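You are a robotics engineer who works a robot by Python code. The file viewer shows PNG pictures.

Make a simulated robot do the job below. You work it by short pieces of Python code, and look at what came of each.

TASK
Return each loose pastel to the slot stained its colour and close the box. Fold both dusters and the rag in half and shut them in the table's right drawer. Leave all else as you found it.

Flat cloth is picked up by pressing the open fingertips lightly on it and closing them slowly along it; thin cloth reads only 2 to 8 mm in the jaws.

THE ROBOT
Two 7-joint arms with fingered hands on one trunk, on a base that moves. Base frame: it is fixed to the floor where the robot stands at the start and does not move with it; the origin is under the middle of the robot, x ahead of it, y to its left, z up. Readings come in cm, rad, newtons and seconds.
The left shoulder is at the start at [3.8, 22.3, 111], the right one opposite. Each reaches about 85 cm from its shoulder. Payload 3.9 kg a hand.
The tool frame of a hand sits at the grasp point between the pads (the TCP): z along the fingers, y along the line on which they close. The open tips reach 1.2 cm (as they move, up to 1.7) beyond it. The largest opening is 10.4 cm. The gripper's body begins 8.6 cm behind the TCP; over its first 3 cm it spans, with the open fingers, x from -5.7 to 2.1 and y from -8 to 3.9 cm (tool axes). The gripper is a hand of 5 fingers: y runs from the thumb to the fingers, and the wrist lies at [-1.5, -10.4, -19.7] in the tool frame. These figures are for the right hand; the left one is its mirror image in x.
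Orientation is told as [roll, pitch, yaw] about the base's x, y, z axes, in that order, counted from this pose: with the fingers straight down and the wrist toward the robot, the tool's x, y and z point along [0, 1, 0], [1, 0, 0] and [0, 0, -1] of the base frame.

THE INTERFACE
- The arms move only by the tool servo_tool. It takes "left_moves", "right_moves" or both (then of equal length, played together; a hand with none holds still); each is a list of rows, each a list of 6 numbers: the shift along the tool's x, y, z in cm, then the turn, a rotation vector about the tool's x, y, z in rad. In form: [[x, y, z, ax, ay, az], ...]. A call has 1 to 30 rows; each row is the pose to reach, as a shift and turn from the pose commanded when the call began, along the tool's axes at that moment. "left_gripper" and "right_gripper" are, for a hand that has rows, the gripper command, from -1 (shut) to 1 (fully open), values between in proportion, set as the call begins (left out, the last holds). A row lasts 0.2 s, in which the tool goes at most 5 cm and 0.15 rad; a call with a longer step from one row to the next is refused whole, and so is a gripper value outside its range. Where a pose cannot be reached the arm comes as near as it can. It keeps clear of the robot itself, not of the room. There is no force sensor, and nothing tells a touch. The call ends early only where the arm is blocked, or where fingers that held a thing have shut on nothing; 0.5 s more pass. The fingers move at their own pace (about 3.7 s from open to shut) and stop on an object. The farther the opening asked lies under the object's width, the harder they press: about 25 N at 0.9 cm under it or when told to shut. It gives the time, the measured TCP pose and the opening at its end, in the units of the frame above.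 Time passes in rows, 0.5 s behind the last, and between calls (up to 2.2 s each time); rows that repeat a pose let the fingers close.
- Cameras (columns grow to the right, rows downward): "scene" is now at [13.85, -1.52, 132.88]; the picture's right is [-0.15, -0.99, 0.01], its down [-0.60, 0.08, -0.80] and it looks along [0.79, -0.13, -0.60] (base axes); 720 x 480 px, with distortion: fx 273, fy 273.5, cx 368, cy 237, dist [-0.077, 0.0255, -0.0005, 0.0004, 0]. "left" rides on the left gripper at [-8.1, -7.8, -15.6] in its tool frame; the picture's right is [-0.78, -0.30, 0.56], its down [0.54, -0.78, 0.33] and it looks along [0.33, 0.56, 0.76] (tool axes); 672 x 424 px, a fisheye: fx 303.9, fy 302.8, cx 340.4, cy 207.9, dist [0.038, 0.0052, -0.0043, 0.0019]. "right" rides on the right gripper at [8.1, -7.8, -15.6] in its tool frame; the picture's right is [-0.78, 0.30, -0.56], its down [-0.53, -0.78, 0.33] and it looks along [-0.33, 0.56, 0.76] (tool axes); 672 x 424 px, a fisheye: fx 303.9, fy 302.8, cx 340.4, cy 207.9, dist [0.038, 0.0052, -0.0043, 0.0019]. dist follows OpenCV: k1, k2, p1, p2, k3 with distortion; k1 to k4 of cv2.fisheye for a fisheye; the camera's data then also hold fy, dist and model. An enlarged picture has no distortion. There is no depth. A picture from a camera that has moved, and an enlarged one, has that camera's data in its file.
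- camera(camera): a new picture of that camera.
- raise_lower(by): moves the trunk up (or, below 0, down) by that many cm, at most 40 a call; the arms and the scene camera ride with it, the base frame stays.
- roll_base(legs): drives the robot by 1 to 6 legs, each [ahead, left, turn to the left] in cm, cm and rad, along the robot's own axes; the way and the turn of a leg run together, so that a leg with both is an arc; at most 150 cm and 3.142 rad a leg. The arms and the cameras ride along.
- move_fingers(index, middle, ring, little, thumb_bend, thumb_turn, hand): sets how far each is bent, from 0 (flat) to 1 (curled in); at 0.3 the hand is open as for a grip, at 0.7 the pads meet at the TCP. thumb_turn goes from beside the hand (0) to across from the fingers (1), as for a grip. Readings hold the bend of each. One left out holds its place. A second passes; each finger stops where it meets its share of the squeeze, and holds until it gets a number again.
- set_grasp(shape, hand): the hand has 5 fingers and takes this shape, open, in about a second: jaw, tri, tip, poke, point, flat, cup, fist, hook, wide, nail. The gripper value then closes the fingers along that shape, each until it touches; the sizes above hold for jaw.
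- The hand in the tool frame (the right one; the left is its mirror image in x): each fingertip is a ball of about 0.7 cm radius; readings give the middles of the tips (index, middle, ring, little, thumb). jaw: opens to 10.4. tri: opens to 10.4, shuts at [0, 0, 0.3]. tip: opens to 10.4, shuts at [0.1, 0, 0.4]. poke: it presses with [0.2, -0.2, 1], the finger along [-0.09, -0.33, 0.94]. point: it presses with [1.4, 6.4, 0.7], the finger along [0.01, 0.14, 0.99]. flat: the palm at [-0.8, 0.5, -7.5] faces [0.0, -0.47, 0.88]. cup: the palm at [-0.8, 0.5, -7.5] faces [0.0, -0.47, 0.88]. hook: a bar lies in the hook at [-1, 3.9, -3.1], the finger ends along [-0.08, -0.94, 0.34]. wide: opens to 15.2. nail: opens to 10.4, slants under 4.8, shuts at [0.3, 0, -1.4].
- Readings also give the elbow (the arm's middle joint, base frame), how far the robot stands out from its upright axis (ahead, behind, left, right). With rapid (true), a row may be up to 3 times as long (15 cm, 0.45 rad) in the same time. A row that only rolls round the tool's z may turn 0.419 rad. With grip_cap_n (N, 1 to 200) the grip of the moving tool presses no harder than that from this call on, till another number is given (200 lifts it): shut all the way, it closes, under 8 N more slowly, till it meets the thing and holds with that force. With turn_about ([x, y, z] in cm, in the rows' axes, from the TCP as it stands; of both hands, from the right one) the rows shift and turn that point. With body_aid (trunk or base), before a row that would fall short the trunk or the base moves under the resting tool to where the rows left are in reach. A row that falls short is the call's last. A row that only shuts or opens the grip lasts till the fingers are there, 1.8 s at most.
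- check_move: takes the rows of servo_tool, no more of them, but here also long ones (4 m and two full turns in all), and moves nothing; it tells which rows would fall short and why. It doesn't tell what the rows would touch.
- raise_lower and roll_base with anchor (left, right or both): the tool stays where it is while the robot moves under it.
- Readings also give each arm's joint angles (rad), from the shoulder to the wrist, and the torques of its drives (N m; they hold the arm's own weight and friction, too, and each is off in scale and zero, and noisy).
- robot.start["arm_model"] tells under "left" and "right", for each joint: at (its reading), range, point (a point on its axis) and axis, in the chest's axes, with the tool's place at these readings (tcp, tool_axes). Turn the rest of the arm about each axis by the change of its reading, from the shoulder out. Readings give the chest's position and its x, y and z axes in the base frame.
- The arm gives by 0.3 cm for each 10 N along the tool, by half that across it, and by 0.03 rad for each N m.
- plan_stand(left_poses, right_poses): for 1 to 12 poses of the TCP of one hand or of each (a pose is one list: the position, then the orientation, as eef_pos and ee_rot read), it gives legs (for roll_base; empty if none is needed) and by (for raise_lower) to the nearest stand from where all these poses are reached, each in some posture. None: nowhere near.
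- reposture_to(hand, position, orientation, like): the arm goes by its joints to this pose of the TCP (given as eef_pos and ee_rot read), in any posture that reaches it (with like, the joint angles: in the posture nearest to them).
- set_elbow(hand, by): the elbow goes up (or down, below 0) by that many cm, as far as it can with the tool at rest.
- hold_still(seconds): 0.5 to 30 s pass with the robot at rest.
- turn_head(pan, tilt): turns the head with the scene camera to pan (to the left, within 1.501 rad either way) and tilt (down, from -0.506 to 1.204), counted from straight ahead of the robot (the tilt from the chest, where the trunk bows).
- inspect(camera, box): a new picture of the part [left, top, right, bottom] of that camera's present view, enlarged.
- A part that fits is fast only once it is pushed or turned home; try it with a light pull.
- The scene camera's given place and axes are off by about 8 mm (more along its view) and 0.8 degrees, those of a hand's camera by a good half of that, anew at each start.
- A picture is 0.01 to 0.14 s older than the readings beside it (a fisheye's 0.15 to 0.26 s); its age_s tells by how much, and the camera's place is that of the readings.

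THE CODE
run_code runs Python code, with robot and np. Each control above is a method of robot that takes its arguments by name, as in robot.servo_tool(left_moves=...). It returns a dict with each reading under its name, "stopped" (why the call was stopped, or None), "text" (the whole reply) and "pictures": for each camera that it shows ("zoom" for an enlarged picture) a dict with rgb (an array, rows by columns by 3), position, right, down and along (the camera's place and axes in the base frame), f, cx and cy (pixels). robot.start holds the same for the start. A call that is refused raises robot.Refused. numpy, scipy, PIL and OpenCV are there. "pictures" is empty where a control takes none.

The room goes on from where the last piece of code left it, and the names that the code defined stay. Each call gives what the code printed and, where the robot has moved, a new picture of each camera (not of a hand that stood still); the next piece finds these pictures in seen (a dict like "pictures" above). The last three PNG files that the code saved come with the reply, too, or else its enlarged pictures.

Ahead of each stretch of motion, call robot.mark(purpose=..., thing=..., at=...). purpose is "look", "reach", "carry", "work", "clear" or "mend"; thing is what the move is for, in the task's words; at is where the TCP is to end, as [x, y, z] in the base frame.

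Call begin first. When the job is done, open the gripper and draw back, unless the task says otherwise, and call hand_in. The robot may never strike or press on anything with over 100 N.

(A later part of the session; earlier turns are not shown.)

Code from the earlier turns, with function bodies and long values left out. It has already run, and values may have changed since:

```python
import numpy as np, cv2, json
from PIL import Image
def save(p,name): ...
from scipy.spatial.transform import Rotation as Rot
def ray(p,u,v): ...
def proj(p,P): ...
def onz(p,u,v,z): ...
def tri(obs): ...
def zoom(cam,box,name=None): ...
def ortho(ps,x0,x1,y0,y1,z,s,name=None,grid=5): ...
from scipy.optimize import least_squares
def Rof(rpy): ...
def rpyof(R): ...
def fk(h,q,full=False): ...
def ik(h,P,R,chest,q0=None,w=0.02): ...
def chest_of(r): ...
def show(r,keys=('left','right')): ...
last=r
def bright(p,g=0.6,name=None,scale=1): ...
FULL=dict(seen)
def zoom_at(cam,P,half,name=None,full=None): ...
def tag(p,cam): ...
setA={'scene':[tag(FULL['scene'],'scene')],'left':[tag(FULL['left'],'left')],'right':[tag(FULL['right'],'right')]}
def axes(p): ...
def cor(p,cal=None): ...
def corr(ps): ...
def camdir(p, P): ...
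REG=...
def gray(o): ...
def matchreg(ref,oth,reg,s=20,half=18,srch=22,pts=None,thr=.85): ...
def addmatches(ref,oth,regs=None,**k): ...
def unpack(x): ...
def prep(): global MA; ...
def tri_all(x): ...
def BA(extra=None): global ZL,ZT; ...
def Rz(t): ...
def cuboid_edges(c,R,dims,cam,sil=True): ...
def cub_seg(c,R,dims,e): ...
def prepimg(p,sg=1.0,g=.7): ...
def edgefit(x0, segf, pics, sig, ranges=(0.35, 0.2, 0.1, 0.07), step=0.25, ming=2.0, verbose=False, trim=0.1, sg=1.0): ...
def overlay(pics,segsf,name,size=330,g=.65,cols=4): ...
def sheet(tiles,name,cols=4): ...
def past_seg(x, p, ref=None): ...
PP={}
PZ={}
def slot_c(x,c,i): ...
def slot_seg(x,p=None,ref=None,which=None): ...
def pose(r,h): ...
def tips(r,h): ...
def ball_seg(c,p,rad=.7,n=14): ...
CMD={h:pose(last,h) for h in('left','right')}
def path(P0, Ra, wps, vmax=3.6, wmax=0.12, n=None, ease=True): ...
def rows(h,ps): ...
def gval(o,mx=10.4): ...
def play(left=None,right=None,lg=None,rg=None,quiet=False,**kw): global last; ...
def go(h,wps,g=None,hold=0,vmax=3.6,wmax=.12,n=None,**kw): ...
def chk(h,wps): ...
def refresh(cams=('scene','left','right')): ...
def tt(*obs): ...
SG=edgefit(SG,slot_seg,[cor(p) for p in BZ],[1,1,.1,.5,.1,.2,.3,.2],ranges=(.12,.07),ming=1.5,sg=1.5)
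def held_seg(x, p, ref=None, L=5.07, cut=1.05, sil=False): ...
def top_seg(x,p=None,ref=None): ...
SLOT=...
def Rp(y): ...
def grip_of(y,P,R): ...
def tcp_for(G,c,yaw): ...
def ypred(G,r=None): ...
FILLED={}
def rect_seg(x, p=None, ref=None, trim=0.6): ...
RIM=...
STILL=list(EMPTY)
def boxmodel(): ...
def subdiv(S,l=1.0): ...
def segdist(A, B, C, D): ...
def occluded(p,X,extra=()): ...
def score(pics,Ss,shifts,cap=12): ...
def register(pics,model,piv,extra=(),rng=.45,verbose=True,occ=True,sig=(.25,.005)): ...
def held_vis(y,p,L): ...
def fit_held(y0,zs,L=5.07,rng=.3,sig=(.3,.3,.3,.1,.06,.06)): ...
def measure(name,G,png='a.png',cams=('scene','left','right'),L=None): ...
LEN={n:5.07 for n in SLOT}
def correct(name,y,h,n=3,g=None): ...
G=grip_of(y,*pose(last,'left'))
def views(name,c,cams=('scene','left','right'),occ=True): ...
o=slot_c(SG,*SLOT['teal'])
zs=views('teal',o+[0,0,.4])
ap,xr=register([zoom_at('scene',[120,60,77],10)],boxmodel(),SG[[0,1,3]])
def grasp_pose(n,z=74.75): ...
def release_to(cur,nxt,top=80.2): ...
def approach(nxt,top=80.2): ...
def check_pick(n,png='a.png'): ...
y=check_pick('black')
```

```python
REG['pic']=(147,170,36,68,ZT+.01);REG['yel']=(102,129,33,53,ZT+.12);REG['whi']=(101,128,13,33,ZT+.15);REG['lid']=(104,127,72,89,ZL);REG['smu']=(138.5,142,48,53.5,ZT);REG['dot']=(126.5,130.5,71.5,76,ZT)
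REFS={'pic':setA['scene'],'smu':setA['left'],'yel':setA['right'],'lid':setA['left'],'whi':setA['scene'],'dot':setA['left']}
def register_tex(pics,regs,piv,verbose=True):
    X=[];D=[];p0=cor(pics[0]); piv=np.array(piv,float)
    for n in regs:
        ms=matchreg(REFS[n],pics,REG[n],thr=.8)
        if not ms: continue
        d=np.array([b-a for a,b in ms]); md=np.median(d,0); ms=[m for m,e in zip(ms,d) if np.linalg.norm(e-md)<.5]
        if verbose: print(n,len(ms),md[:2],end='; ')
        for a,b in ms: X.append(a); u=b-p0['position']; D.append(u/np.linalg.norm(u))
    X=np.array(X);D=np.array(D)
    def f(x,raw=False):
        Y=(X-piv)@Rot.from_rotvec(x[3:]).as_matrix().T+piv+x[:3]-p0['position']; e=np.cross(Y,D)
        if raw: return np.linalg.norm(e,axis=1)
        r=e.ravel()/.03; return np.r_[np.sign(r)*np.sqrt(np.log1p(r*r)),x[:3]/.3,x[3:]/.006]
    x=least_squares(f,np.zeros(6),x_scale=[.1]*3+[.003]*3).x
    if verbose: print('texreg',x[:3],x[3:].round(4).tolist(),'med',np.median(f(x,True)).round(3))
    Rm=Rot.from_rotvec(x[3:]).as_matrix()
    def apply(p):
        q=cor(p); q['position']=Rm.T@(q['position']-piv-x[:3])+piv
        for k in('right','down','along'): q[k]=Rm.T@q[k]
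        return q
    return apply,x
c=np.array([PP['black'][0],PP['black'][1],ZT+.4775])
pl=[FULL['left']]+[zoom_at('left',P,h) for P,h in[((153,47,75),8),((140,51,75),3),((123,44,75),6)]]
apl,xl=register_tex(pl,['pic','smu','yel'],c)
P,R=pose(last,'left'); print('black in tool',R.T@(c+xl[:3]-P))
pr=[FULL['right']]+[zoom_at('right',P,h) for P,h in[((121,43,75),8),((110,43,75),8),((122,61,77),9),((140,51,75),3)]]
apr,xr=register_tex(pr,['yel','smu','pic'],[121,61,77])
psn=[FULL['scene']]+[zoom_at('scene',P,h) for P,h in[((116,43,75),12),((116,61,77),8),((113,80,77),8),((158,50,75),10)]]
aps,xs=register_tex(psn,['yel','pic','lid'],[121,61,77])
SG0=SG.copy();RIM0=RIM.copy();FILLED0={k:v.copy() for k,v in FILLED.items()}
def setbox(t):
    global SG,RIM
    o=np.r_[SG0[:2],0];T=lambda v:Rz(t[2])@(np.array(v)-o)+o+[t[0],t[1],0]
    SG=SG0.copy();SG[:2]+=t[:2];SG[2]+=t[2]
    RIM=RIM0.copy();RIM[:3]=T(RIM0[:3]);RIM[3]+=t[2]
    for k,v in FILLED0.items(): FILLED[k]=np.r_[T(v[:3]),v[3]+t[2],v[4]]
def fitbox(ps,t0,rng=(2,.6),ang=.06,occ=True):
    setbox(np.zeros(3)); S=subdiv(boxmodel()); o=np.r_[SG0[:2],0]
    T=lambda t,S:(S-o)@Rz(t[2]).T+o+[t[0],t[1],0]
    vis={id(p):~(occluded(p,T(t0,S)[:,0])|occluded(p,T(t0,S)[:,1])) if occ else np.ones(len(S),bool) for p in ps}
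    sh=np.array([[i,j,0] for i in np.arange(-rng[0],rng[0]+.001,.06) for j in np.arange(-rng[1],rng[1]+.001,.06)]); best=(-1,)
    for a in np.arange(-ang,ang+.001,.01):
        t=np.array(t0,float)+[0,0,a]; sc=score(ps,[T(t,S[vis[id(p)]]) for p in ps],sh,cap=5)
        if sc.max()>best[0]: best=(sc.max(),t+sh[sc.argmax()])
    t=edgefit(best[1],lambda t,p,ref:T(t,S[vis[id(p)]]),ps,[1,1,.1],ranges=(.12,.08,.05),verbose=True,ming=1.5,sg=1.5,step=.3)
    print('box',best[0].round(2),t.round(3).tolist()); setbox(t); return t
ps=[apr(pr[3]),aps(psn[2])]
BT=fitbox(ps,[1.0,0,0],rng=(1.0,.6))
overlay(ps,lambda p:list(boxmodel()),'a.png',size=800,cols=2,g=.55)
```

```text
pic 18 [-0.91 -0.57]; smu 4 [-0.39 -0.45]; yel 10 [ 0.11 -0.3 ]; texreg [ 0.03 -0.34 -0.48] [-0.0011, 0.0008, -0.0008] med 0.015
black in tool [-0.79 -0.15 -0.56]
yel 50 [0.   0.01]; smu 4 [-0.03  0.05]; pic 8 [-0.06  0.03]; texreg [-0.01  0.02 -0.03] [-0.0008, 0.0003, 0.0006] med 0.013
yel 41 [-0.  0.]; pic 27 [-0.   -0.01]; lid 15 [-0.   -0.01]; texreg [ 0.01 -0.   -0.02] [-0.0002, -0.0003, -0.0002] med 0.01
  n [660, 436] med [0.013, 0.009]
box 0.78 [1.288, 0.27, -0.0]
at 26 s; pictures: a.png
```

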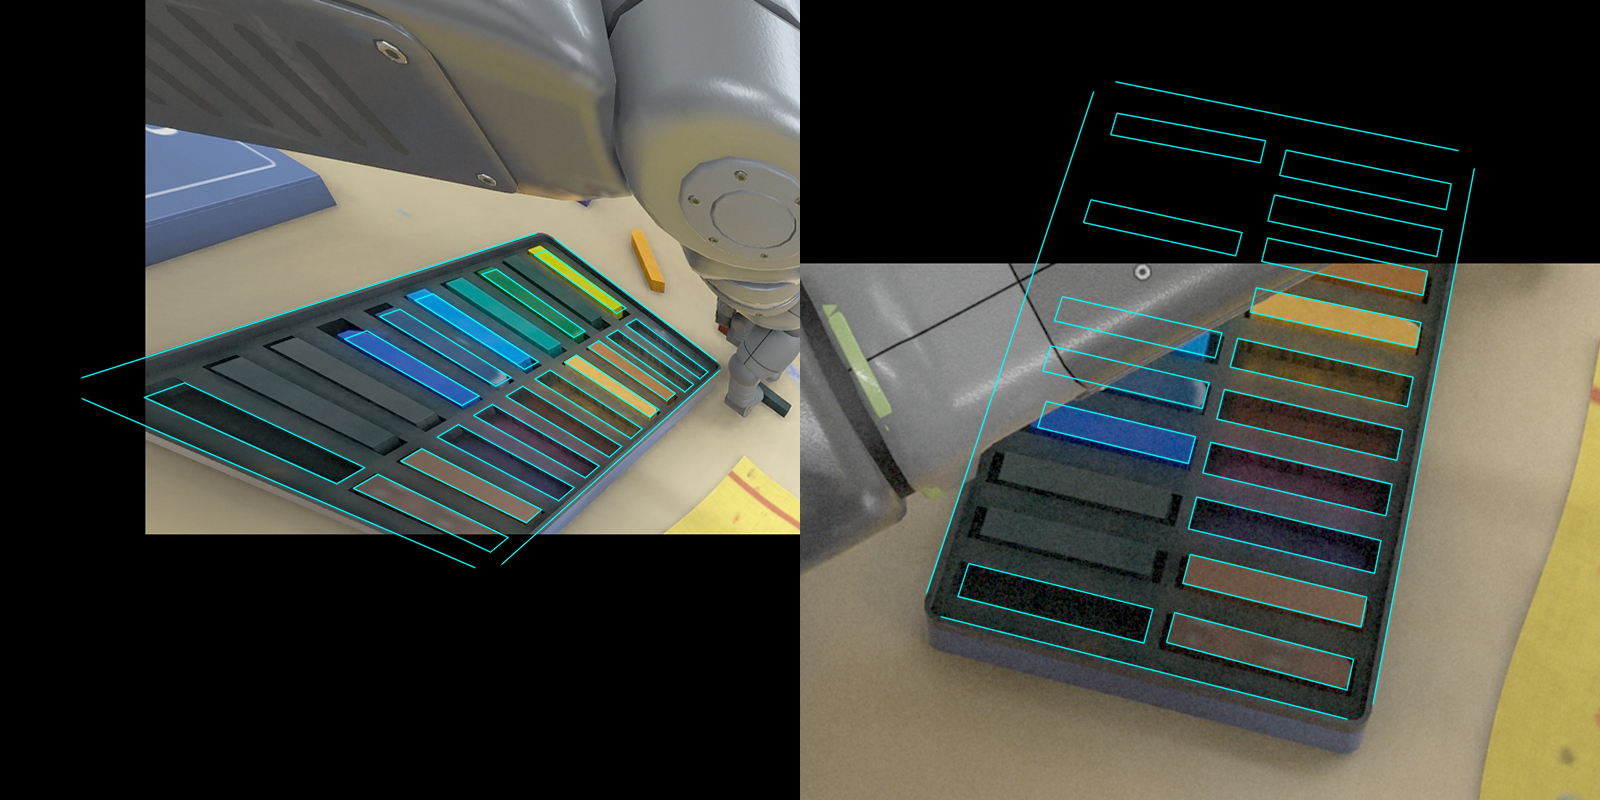

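```python
print(last['left_joint torques'],last['left_joint angles'],last['chest position'],last['chest axes'])
P,R=pose(last,'left'); print(FULL['left']['position'],P+R@np.array([-8.1,-7.8,-15.6]), R.T@(FULL['left']['position']-P))
cp,cR=chest_of(last); p_,r_=fk('left',last['left_joint angles']); print(cR@p_+cp,P)
z=zoom_at('right',[133.5,54,77],5.5); bright(z,.55,'a.png',1.4)
z=zoom_at('left',[131,55,77],6); bright(z,.55,'b.png',1.4)
r=robot.camera(camera='left'); print(r['text'])
```

```text
[15.54, -2.75, 3.28, 6.11, -0.56, 0.66, 0.06] [0.881, 0.01, -0.873, 1.309, 0.096, -1.414, 0.888] [75.52, 55.5, 111.31] [[0.9952, -0.0111, -0.0972], [0.0112, 0.9999, 0.0013], [0.0972, -0.0024, 0.9953]]
[126.65  44.67  90.34] [126.67  44.76  90.41] [ -8.19  -7.82 -15.53]
[134.01  53.11  74.96] [134.13  53.17  74.81]
taken
at 26 s; pictures: a.png, b.png
```

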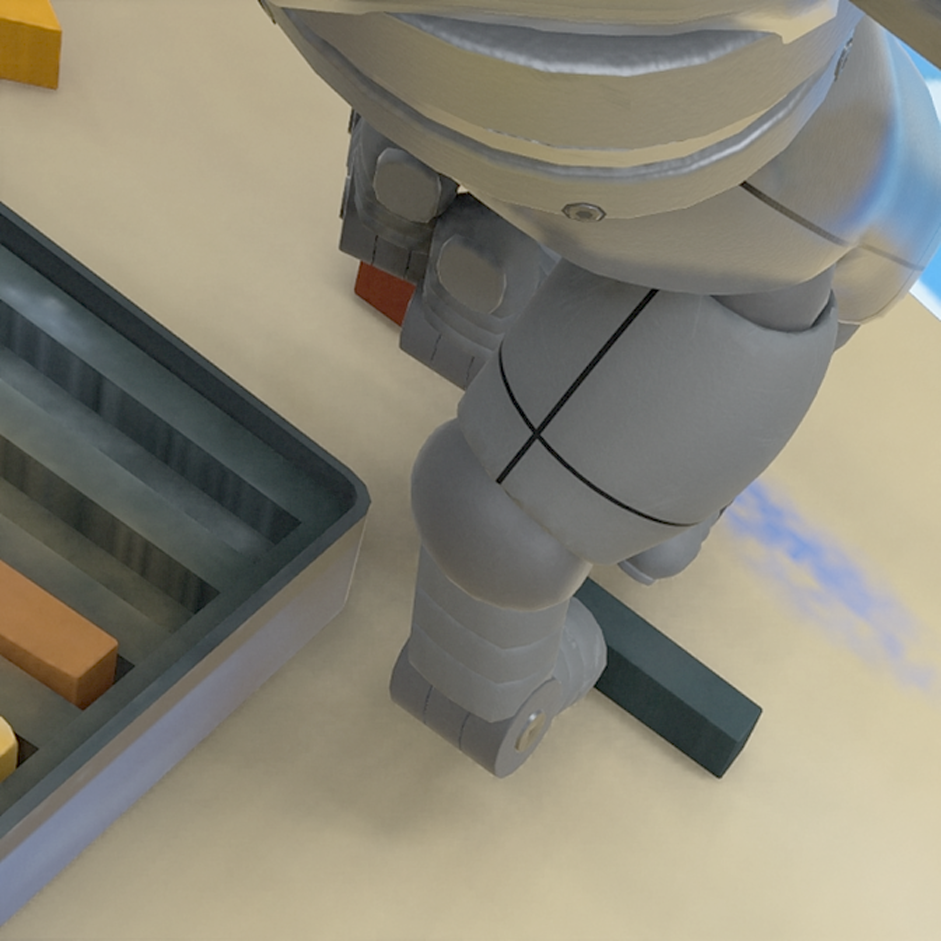

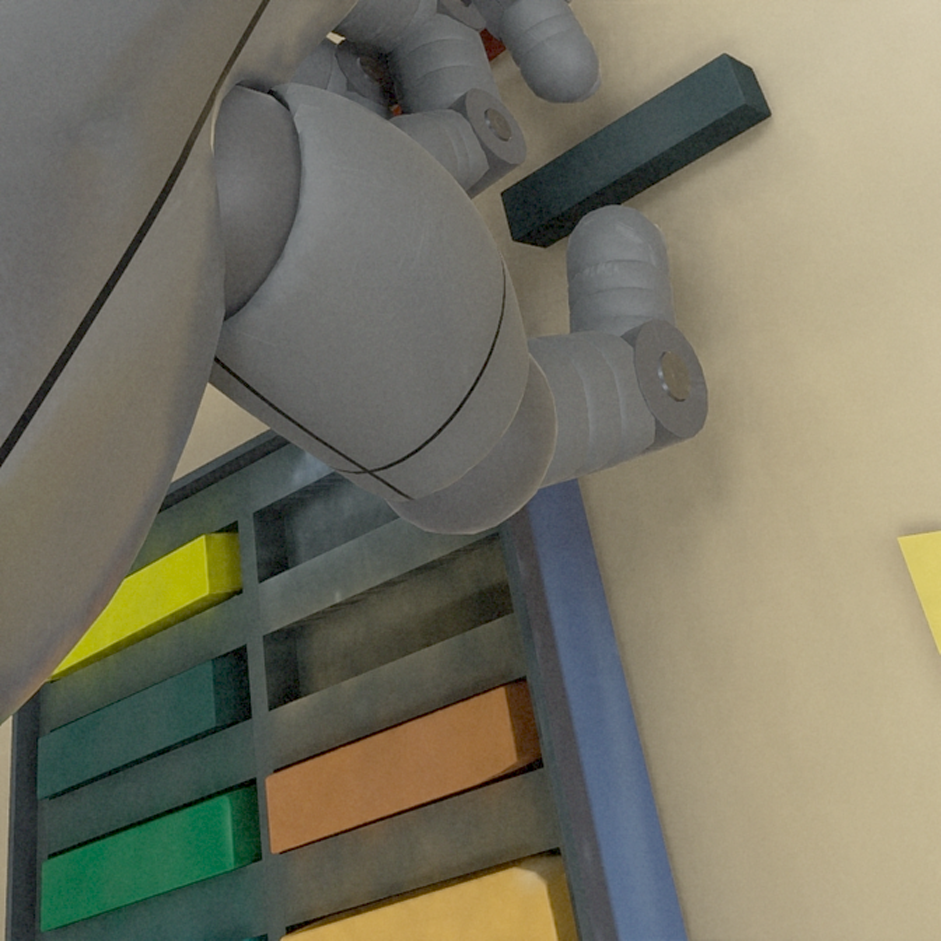

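```python
def pick_fix(d_tool,want=(-.45,-.25,-1.04),g=None,n=2):
    P,R=CMD['left']; d=R@(np.array(d_tool)-np.array(want))
    return play(left=[(P+d*k/n,R) for k in range(1,n+1)],lg=g)
def left_where(n,regs=('pic','smu','yel')):
    refresh(); x=PP[n]; c=np.array([x[0],x[1],ZT+.4775])
    cen={'pic':((153,47,75),8),'smu':((140,51,75),3),'yel':((123,44,75),6),'lid':((122,81,77),6),'dot':((128.5,73.5,75),2)}
    pl=[FULL['left']]
    for k in regs:
        uv=proj(FULL['left'],cen[k][0])[0]
        if 0<uv[0]<672 and -10<uv[1]<434: pl.append(zoom_at('left',*cen[k]))
    apl,xl=register_tex(pl,regs,c); P,R=pose(last,'left'); d=R.T@(c+xl[:3]-P); print(n,'in tool',d); return d
pick_fix([-.79,-.15,-.58]); print(last['left_joint torques'],last['left_fingertips'][::4])
d=left_where('black')
```

```text
left at [134.25  52.87  74.37] rpy [0.002, 0.002, 0.037] err [-0.08  0.04  0.08] [0.002, 0.002, -0.005] open 2.28 elb [103.6, 76.2, 88.7] t 26.9
[15.52, -3.92, 3.01, 5.45, -0.62, 0.61, 0.07] [[-0.19, 1.8, -1.39], [-0.24, -1.99, -1.52]]
pic 23 [-0.7 -0.7]; smu 3 [-0.27 -0.55]; yel 10 [ 0.15 -0.44]; texreg [ 0.09 -0.47 -0.38] [0.0002, 0.0002, -0.0013] med 0.015
black in tool [-0.62 -0.21 -1.09]
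at 27 s; pictures: scene, left, 212_zoom.png, 213_zoom.png, 214_zoom.png
```

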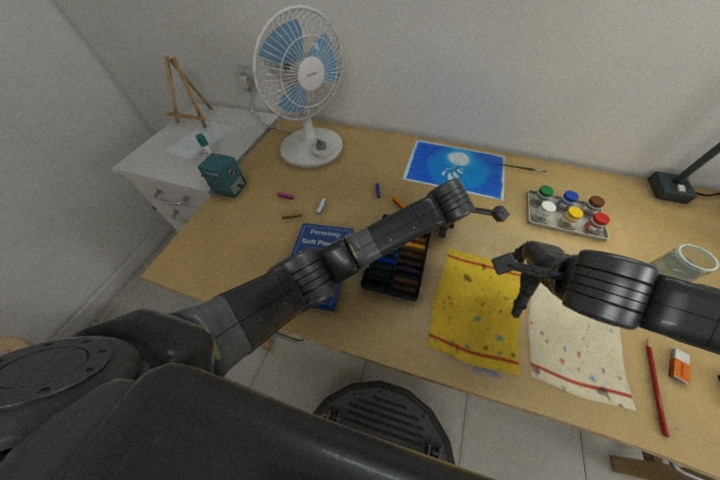

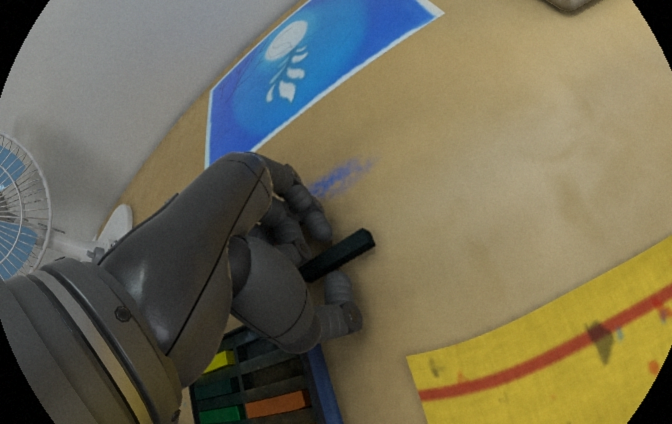

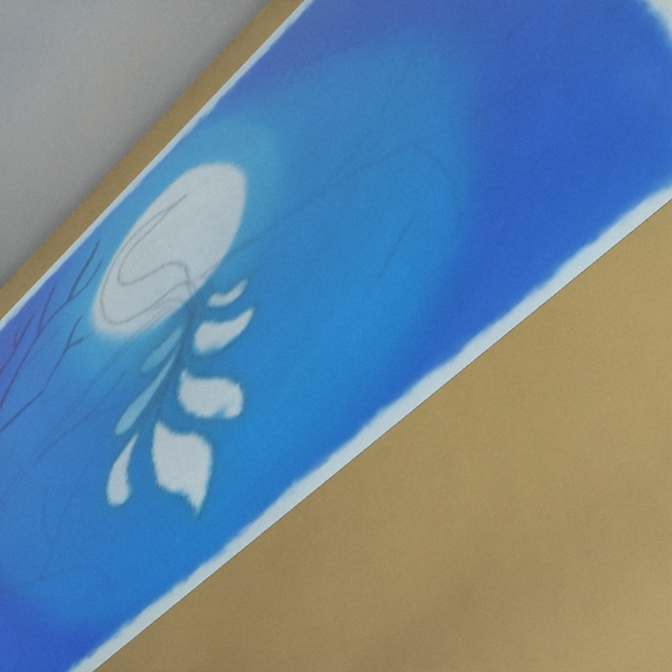

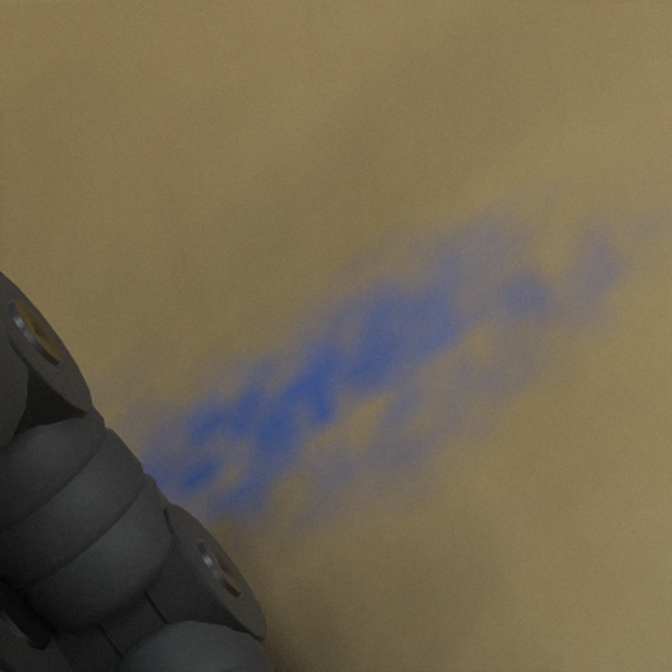

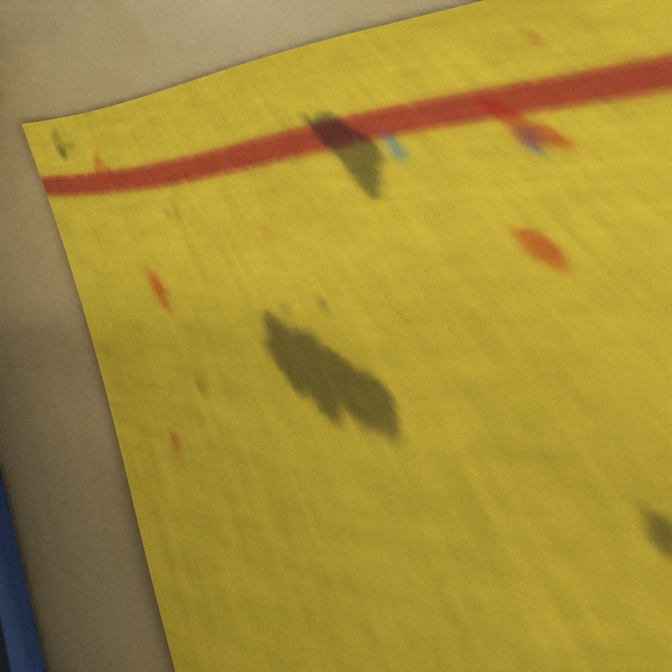

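```python
def close_lift(n):
    P,R=CMD['left']; o=slot_c(SG,*SLOT[n])
    r=play(left=[(P,R)],lg=-1,grip_cap_n=5); print(r['left_fingertips'][::4])
    robot.mark(purpose='carry',thing=n+' pastel',at=[o[0]+.4,o[1]+.5,76.4])
    return r['left_opening']
def carry(n,h=1.0,G=None,top=80.3):
    P,R=CMD['left']; o=slot_c(SG,*SLOT[n]); ft=np.array(last['left_fingertips'])
    if G is None:
        G=(np.array([-.55,(ft[0,1]+ft[4,1])/2-.05,-1.12]),np.array([[1,.019,0],[.019,-1,0],[0,0,-1.]])); U,_,V=np.linalg.svd(G[1]); G=(G[0],U@V)
    Pt,Rt=tcp_for(G,o+[0,0,.4775+h],SG[2]+np.pi/2)
    ps=[(P+[0,0,d],R) for d in(.5,1.3,2.2)]
    Rm=lambda a:Rot.from_rotvec(a*Rot.from_matrix(Rt@R.T).as_rotvec()).as_matrix()@R
    u=(Pt-P)*[1,1,0]; u/=np.linalg.norm(u)
    ps+=path(P+[0,0,2.2],R,[(P+u*1.0+[0,0,4.2],Rm(.05)),(np.r_[((P+Pt)/2)[:2],top],Rm(.55)),(Pt-u*.7+[0,0,1.3],Rt),(Pt,Rt)],3.2,.12)
    r=play(left=ps); print(r['left_fingertips'][::4],r['left_joint torques']); return G
o=close_lift('black')
if o>.3:
    G=carry('black',h=1.2)
    y=measure('black',G,L=5.03)
```

```text
left at [134.24  52.88  74.36] rpy [0.002, 0.002, 0.037] err [-0.09  0.05  0.07] [0.002, 0.002, -0.005] open 0.65 elb [103.6, 76.2, 88.7] t 28.5
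[[-0.4, 0.87, -1.38], [-0.3, -1.13, -1.58]]
left at [113.    65.29  77.53] rpy [0.0, -0.003, 0.028] err [-0.13  0.06  0.06] [0.0, -0.003, 0.001] open 0.48 elb [93.0, 92.5, 84.7] t 32.4
[[-0.36, 0.82, -1.24], [-0.17, -1.38, -1.55]] [8.29, 1.87, 3.17, 5.01, -0.63, 0.52, 0.08]
  n [20, 273] med [0.008, 0.01]
scene reg [ 0.   -0.03 -0.1 ] [-0.0082, -0.0019, -0.0002]
  n [59, 549] med [0.005, 0.008]
left reg [-0.33 -0.12 -0.24] [-0.0064, -0.0003, -0.001]
  n [593, 608] med [0.009, 0.008]
right reg [-0.04 -0.    0.04] [-0.0033, 0.0031, 0.002]
  n [0, 83, 65] med [None, 0.004, 0.005]
black vs slot: across -0.012 along 0.261 bottom above foam 1.561 yaw -0.0619 pitch 0.038 roll 0.048
at 32 s; pictures: scene, left, a.png
```

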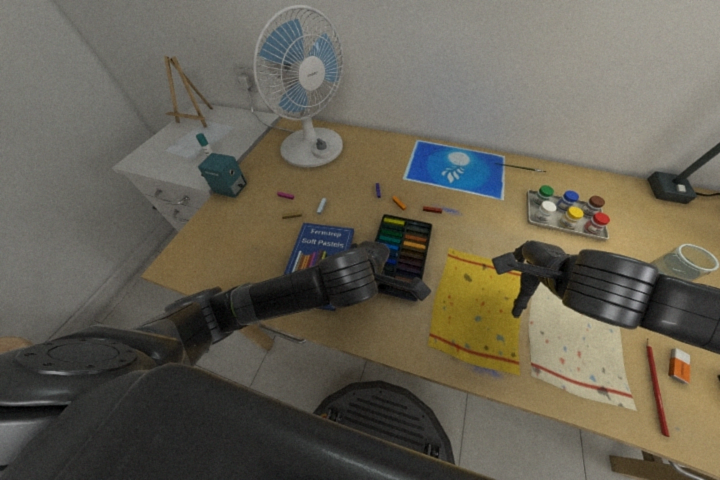

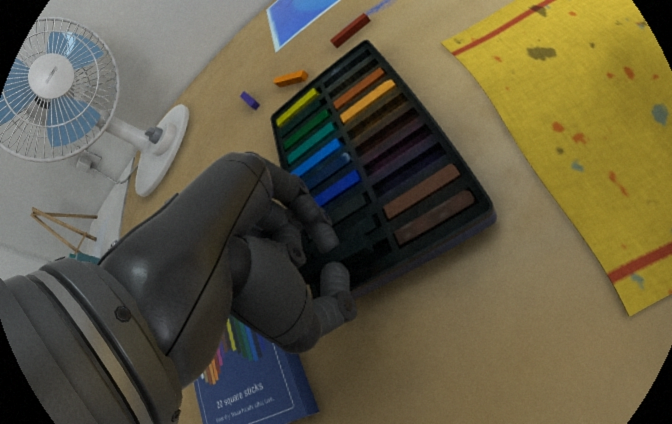

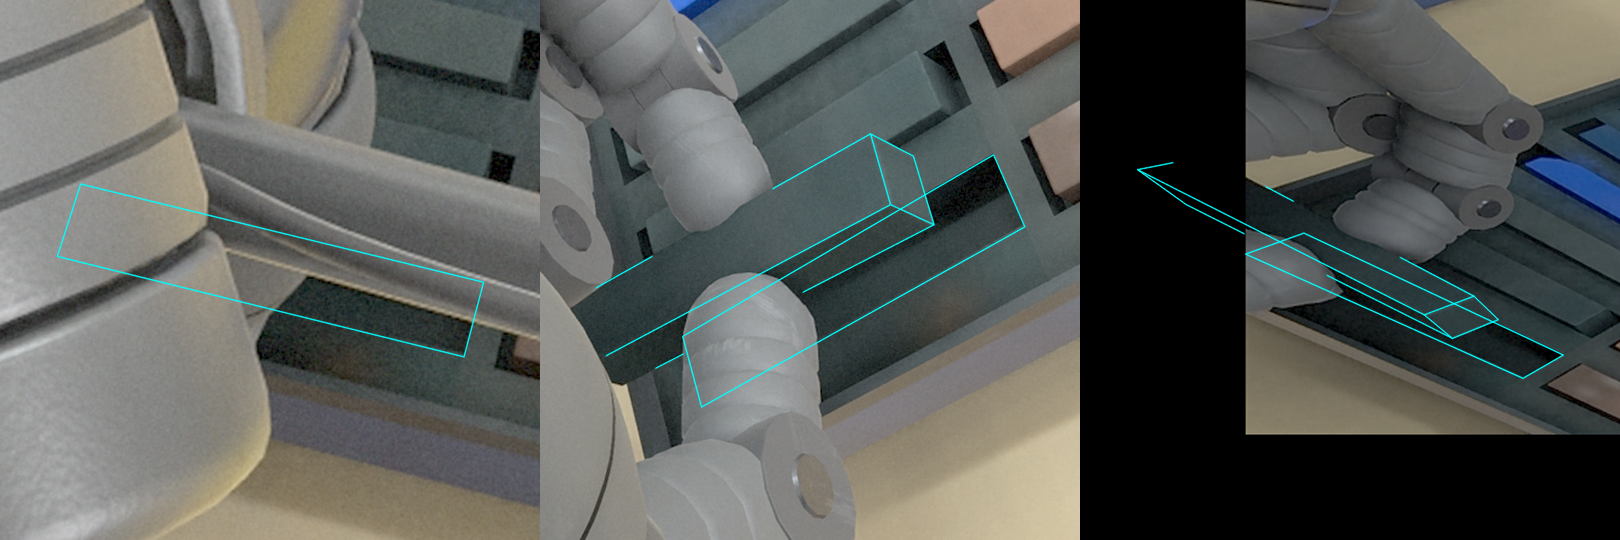

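```python
G=grip_of(y,*pose(last,'left')); print(G)
def measure(name,G,png='a.png',cams=('scene','left','right'),L=None,y0=None,g=.55,rng=.2):
    refresh(); o=slot_c(SG,*SLOT[name]); L=L or LEN[name]; given=y0 is not None
    y0=np.array(y0) if given else ypred(G)
    ax=Rp(y0)[:,0]; ex=[(y0[:3]-2.3*ax,y0[:3]+2.3*ax,.85)]; zs=[];regs={}
    for k in cams:
        p=cor(FULL[k]); ends=np.array([y0[:3]+s*ax for s in(-2.3,-1.6,1.6,2.3)])
        if k!='left' and occluded(p,ends).all(): continue
        z=zoom_at(k,y0[:3],4.2); w=zoom_at(k,(o+np.array([SG[0],SG[1]-1.5,SG[3]]))/2,8)
        ap,x=register([z,w],boxmodel(),o,ex,verbose=False); zs.append(ap(z)); regs[k]=x; print(k,'reg',x[:3],x[3:].round(3).tolist(),end='; ')
    if 'left' in regs and not given:
        x=regs['left']; y0[:3]=Rot.from_rotvec(x[3:]).as_matrix().T@(y0[:3]-o-x[:3])+o
    y,sf=fit_held(y0,zs,L,rng=rng); y,sf=fit_held(y,zs,L,rng=0)
    t=overlay(zs,lambda p:sf(p)+slot_seg(SG,which=[SLOT[name]]),None,size=540,g=g); sheet(t,png,len(t))
    d=Rz(SG[2]).T@(y[:3]-o); dy=(y[3]-SG[2])%np.pi-np.pi/2
    print(name,'vs slot: across %.3f along %.3f bottom above foam %.3f yaw %.4f pitch %.3f roll %.3f'%(d[0],d[1],d[2]-.4775,dy,y[4],y[5]))
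    global GC,ZS
    P,R=pose(last,'left'); x=regs['left']; Rm=Rot.from_rotvec(x[3:]).as_matrix()
    GC=(R.T@(Rm@(y[:3]-o)+o+x[:3]-P),R.T@Rm@Rp(y)); ZS=zs; print('in hand',GC[0])
    return y
LEN['black']=5.03
y=measure('black',G,y0=y,g=.4)
im=np.asarray(ZS[0]['rgb']).astype(float); Image.fromarray(cv2.resize(np.clip(im*4.5,0,255).astype(np.uint8),None,fx=1.3,fy=1.3)).save('b.png')
```

```text
(array([-0.35, -0.06, -1.42]), array([[ 1.  ,  0.08,  0.03],
       [ 0.08, -1.  ,  0.05],
       [ 0.04, -0.05, -1.  ]]))
left reg [-0.33 -0.12 -0.24] [-0.006, -0.0, -0.001]; right reg [-0.03  0.    0.03] [-0.003, 0.003, 0.002];   n [77, 61] med [0.004, 0.007]
  n [77, 61] med [0.004, 0.007]
black vs slot: across -0.014 along 0.261 bottom above foam 1.568 yaw -0.0602 pitch 0.039 roll 0.045
in hand [-0.45 -0.39 -1.19]
at 32 s; pictures: a.png, b.png
```

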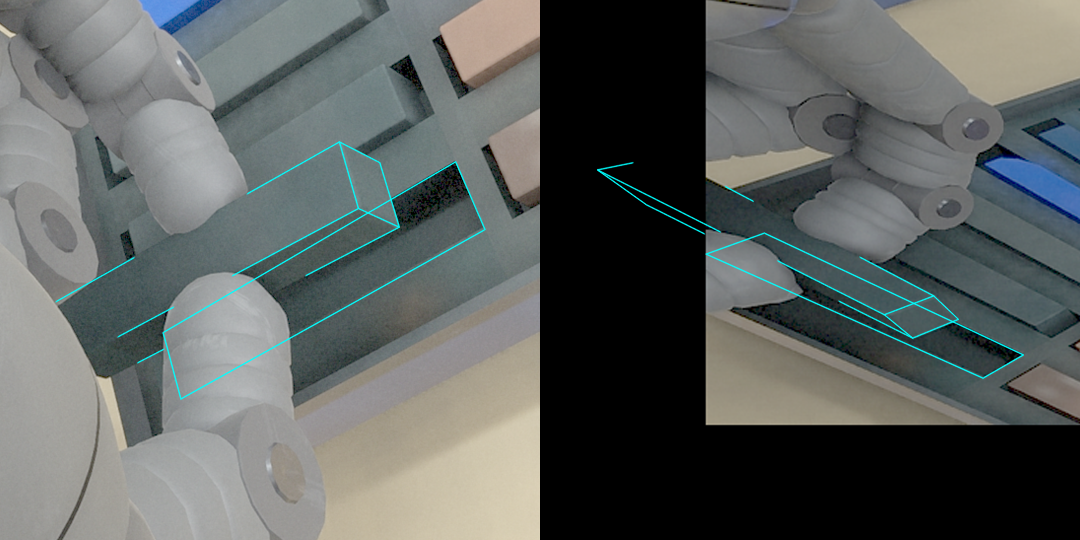

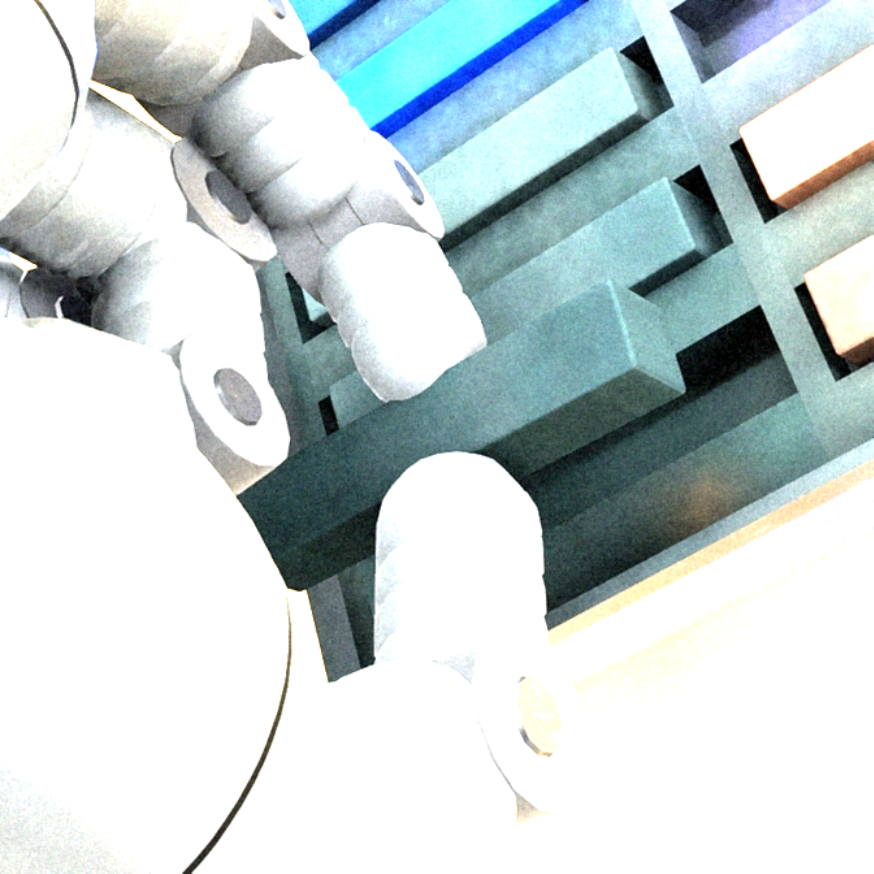

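```python
def correct(name,y,h,n=3,g=None,kroll=.5,off=(0,0)):
    o=slot_c(SG,*SLOT[name]); yaw=y[3]-((y[3]-SG[2])%np.pi-np.pi/2)
    P,R=CMD['left']; d=o+[off[0],off[1],.4775+h]-y[:3]
    dR=Rp([0,0,0,yaw,y[4]*.0,y[5]*(1-kroll)])@Rp(y).T
    if np.linalg.norm(Rot.from_matrix(dR).as_rotvec())<.012: dR=np.eye(3)
    Pm,_=pose(last,'left'); d=d+(np.eye(3)-dR)@(y[:3]-Pm); rv=Rot.from_matrix(dR).as_rotvec()
    ps=[]
    for k in range(1,n+1):
        a=min(1,k/(n-1)) if n>1 else 1; b=np.sin(np.pi/2*k/n)
        ps.append((P+np.r_[a*d[:2],b*d[2]],Rot.from_rotvec(a*rv).as_matrix()@R))
    return play(left=ps,lg=g)
r=correct('black',y,.55); print(last['left_fingertips'][::4],last['left_joint torques'])
y=measure('black',GC,g=.4)
```

```text
left at [113.06  65.07  76.57] rpy [0.038, -0.026, 0.084] err [-0.09  0.04  0.1 ] [0.001, -0.001, -0.003] open 0.48 elb [93.0, 91.3, 84.1] t 33.7
[[-0.36, 0.82, -1.24], [-0.17, -1.38, -1.55]] [9.1, 0.52, 3.55, 4.81, -0.54, 0.31, 0.01]
left reg [-0.24 -0.21 -0.18] [-0.006, 0.0, -0.002]; right reg [-0. -0. -0.] [0.0, 0.0, 0.0];   n [85, 72] med [0.007, 0.008]
  n [85, 75] med [0.006, 0.008]
black vs slot: across -0.073 along -0.008 bottom above foam 0.644 yaw 0.0413 pitch -0.037 roll 0.036
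in hand [-0.51 -0.42 -1.32]
at 34 s; pictures: scene, left, a.png
```

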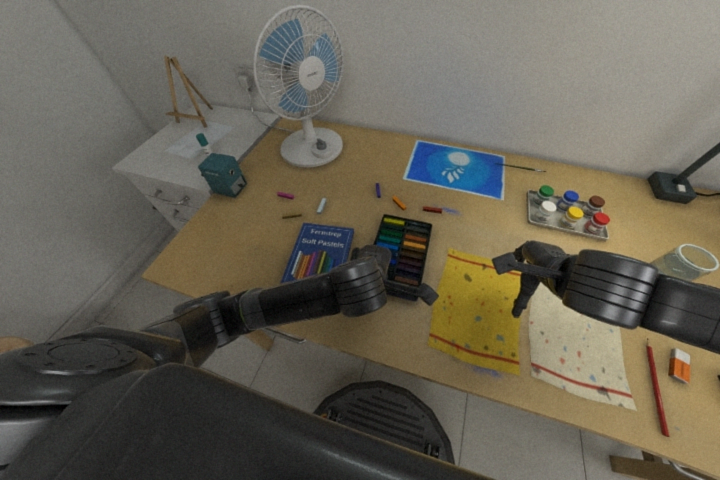

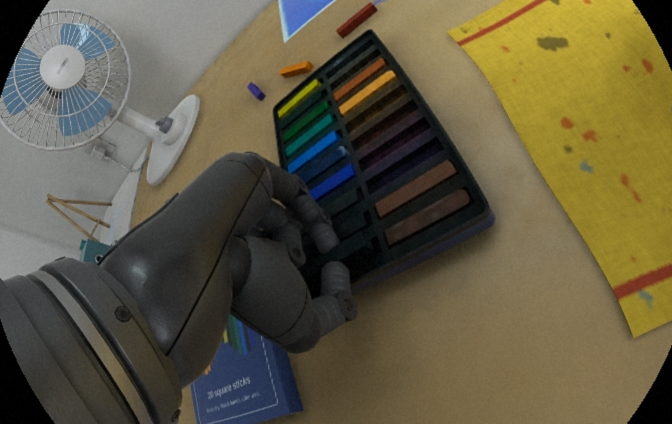

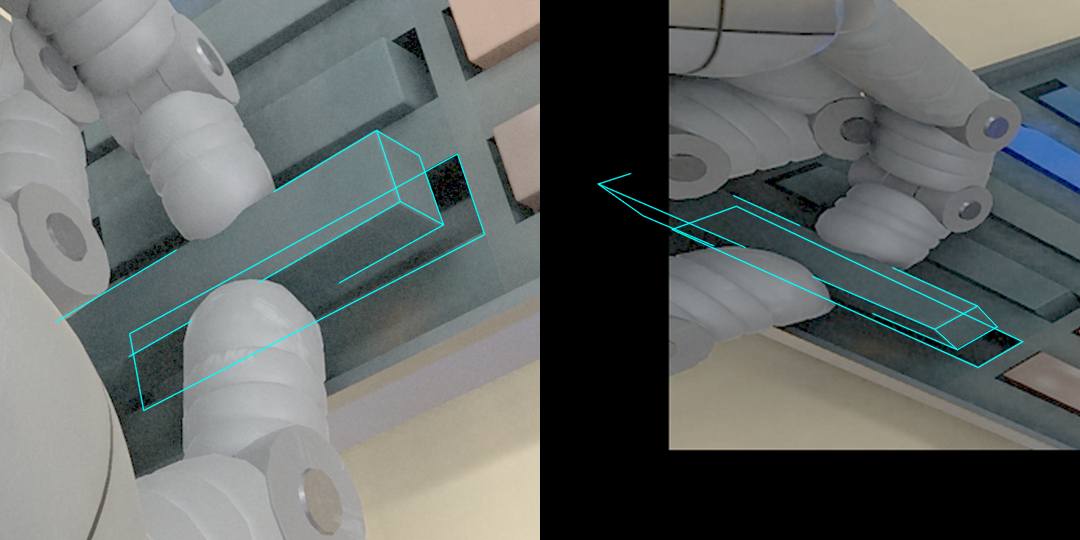

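```python
def zoom_avg(cam,P,half,n=4):
    ps=[zoom_at(cam,P,half) for _ in range(n)]; p=dict(ps[0]); p['rgb']=np.mean([np.asarray(q['rgb'],float) for q in ps],0); return p
print(proj(FULL['right'],[y[:3]+[0,2.5,0],y[:3]-[0,2.5,0]]))
try:
    zt=tag(zoom('right',[-30,110,40,190]),'right'); print('ok',zt['cx'],zt['f'])
except Exception as e: print(e)
o=slot_c(SG,*SLOT['black']); ax=Rp(y)[:,0]; ex=[(y[:3]-2.3*ax,y[:3]+2.3*ax,.85)]
zl_=zoom_avg('left',y[:3],3.3); wl_=zoom_avg('left',o+[3,-3,0],7,2)
apl,xl=register([zl_,wl_],boxmodel(),o,ex)
zr_=[tag(zoom('right',[0,90,100,230]),'right') for _ in range(4)]; zr=dict(zr_[0]); zr['rgb']=np.mean([np.asarray(q['rgb'],float) for q in zr_],0)
wr_=zoom_avg('right',o+[5,-3,0],7,2)
apr,xr=register([zr,wr_],boxmodel(),o,ex)
for p,n in((zl_,'a'),(zr,'b')):
    Image.fromarray(cv2.resize(np.clip(p['rgb']*4.5,0,255).astype(np.uint8),None,fx=1.6,fy=1.6,interpolation=cv2.INTER_CUBIC)).save(n+'.png')
```

```text
[[-14.55 115.03]
 [ 22.29 146.63]]
-30 is not a number from 0 to 672
  n [22, 467] med [0.008, 0.008]
left reg [-0.23 -0.21 -0.19] [-0.0053, 0.0004, -0.0017]
  n [603, 593] med [0.009, 0.009]
right reg [-0.04 -0.02  0.04] [-0.0031, 0.0034, 0.0021]
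at 34 s; pictures: a.png, b.png
```

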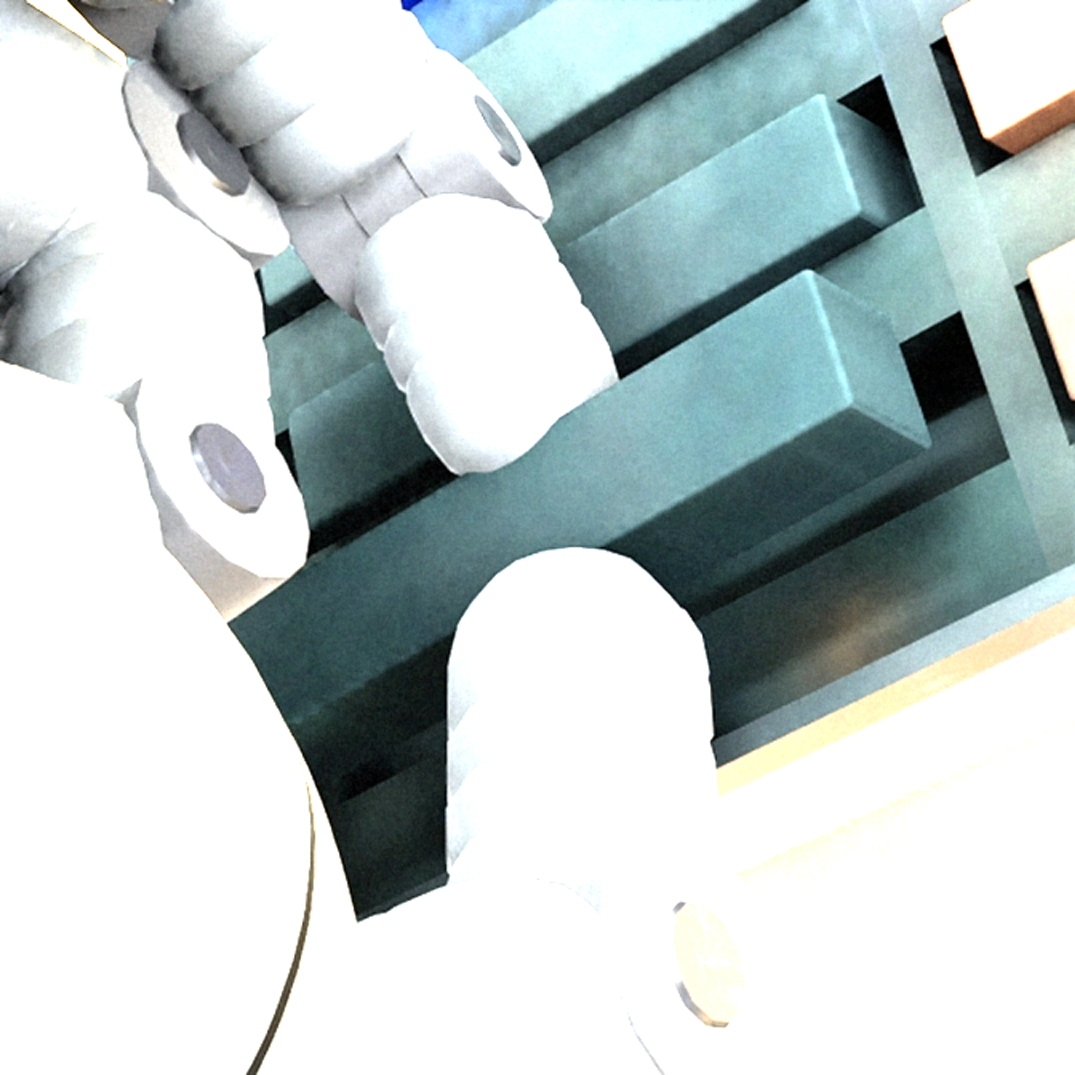

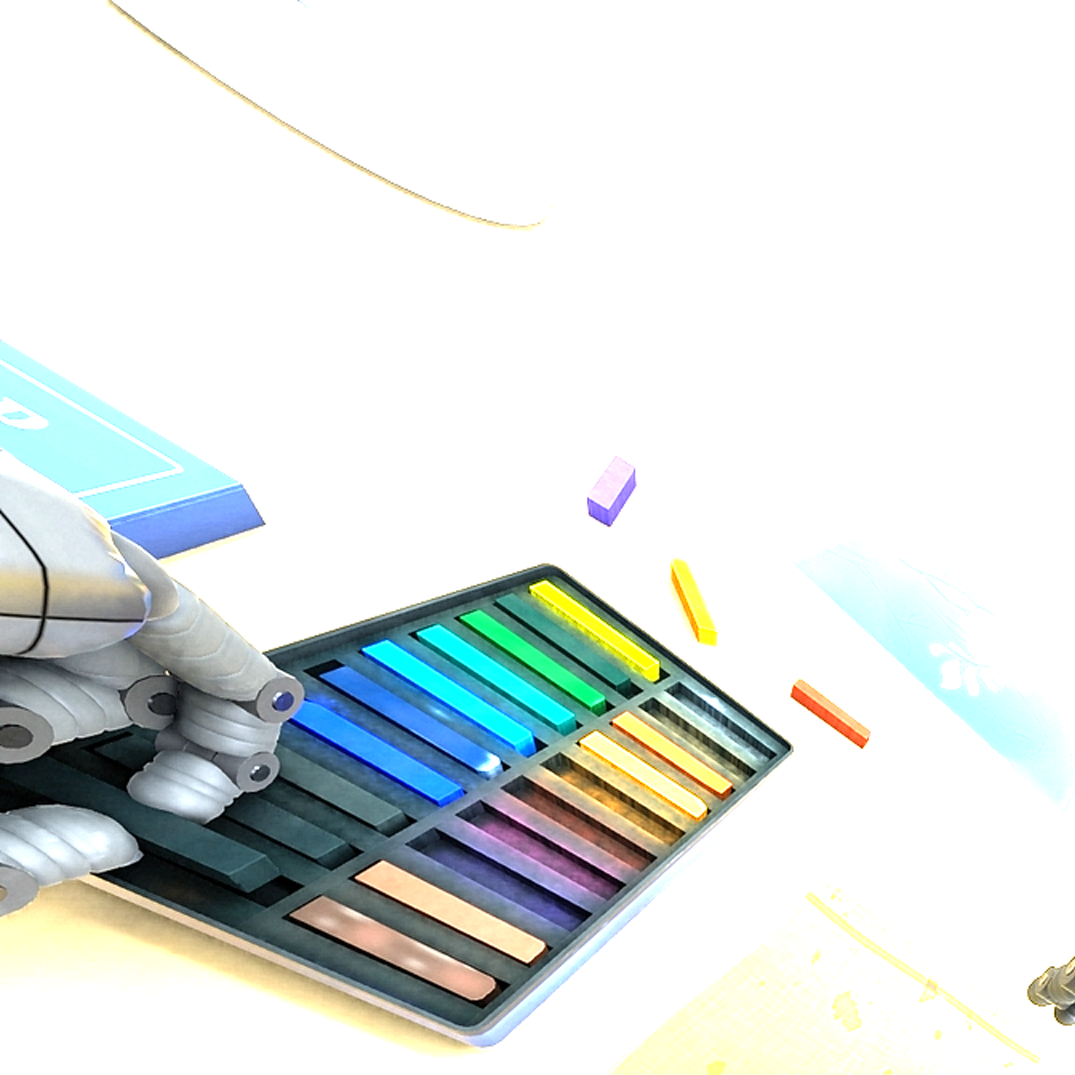

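```python
zr=zoom_avg('right',y[:3]-[0,1.5,0],3.5)
zs=[apl(zl_),apr(zr)]
for p in zs: p['rgb']=np.clip(p['rgb']*3,0,255); [p.pop(k) for k in list(p) if k=='_g' or isinstance(k,tuple)]
end=y[:3]-2.5*Rp(y)[:,0]
for dyaw,pit in[(-.02,.02),(0,0),(.02,-.02),(.04,-.037),(.06,-.055)]:
    y0=np.r_[0,0,0,SG[2]+np.pi/2+dyaw,pit,.03]; y0[:3]=end+2.5*Rp(y0)[:,0]
    yy,sf=fit_held(y0,zs,5.03,rng=0.05,sig=(1,1,1,.3,.3,.3))
    print((yy[:3]-o-[0,0,.4775]).round(3).tolist(),round(yy[3]-SG[2]-np.pi/2,3),yy[4:].round(3).tolist(),score(zs,[np.array(sf(p)) for p in zs],np.zeros((1,3)),cap=10).round(4).tolist())
sheet(overlay(zs,lambda p:sf(p)+slot_seg(SG,which=[SLOT['black']]),None,size=800,g=.8),'a.png',2)
```

```text
n [85, 78] med [0.008, 0.005]
[-0.028, 0.033, 0.546] 0.037 [-0.029, 0.034] [0.6242]
  n [85, 74] med [0.008, 0.006]
[-0.028, 0.033, 0.545] 0.037 [-0.029, 0.034] [0.6389]
  n [89, 78] med [0.007, 0.005]
[-0.028, 0.032, 0.549] 0.037 [-0.031, 0.034] [0.6391]
  n [85, 78] med [0.007, 0.005]
[-0.027, 0.032, 0.553] 0.037 [-0.033, 0.033] [0.6423]
  n [86, 80] med [0.007, 0.005]
[-0.029, 0.03, 0.561] 0.037 [-0.035, 0.032] [0.6448]
at 34 s; pictures: a.png
```

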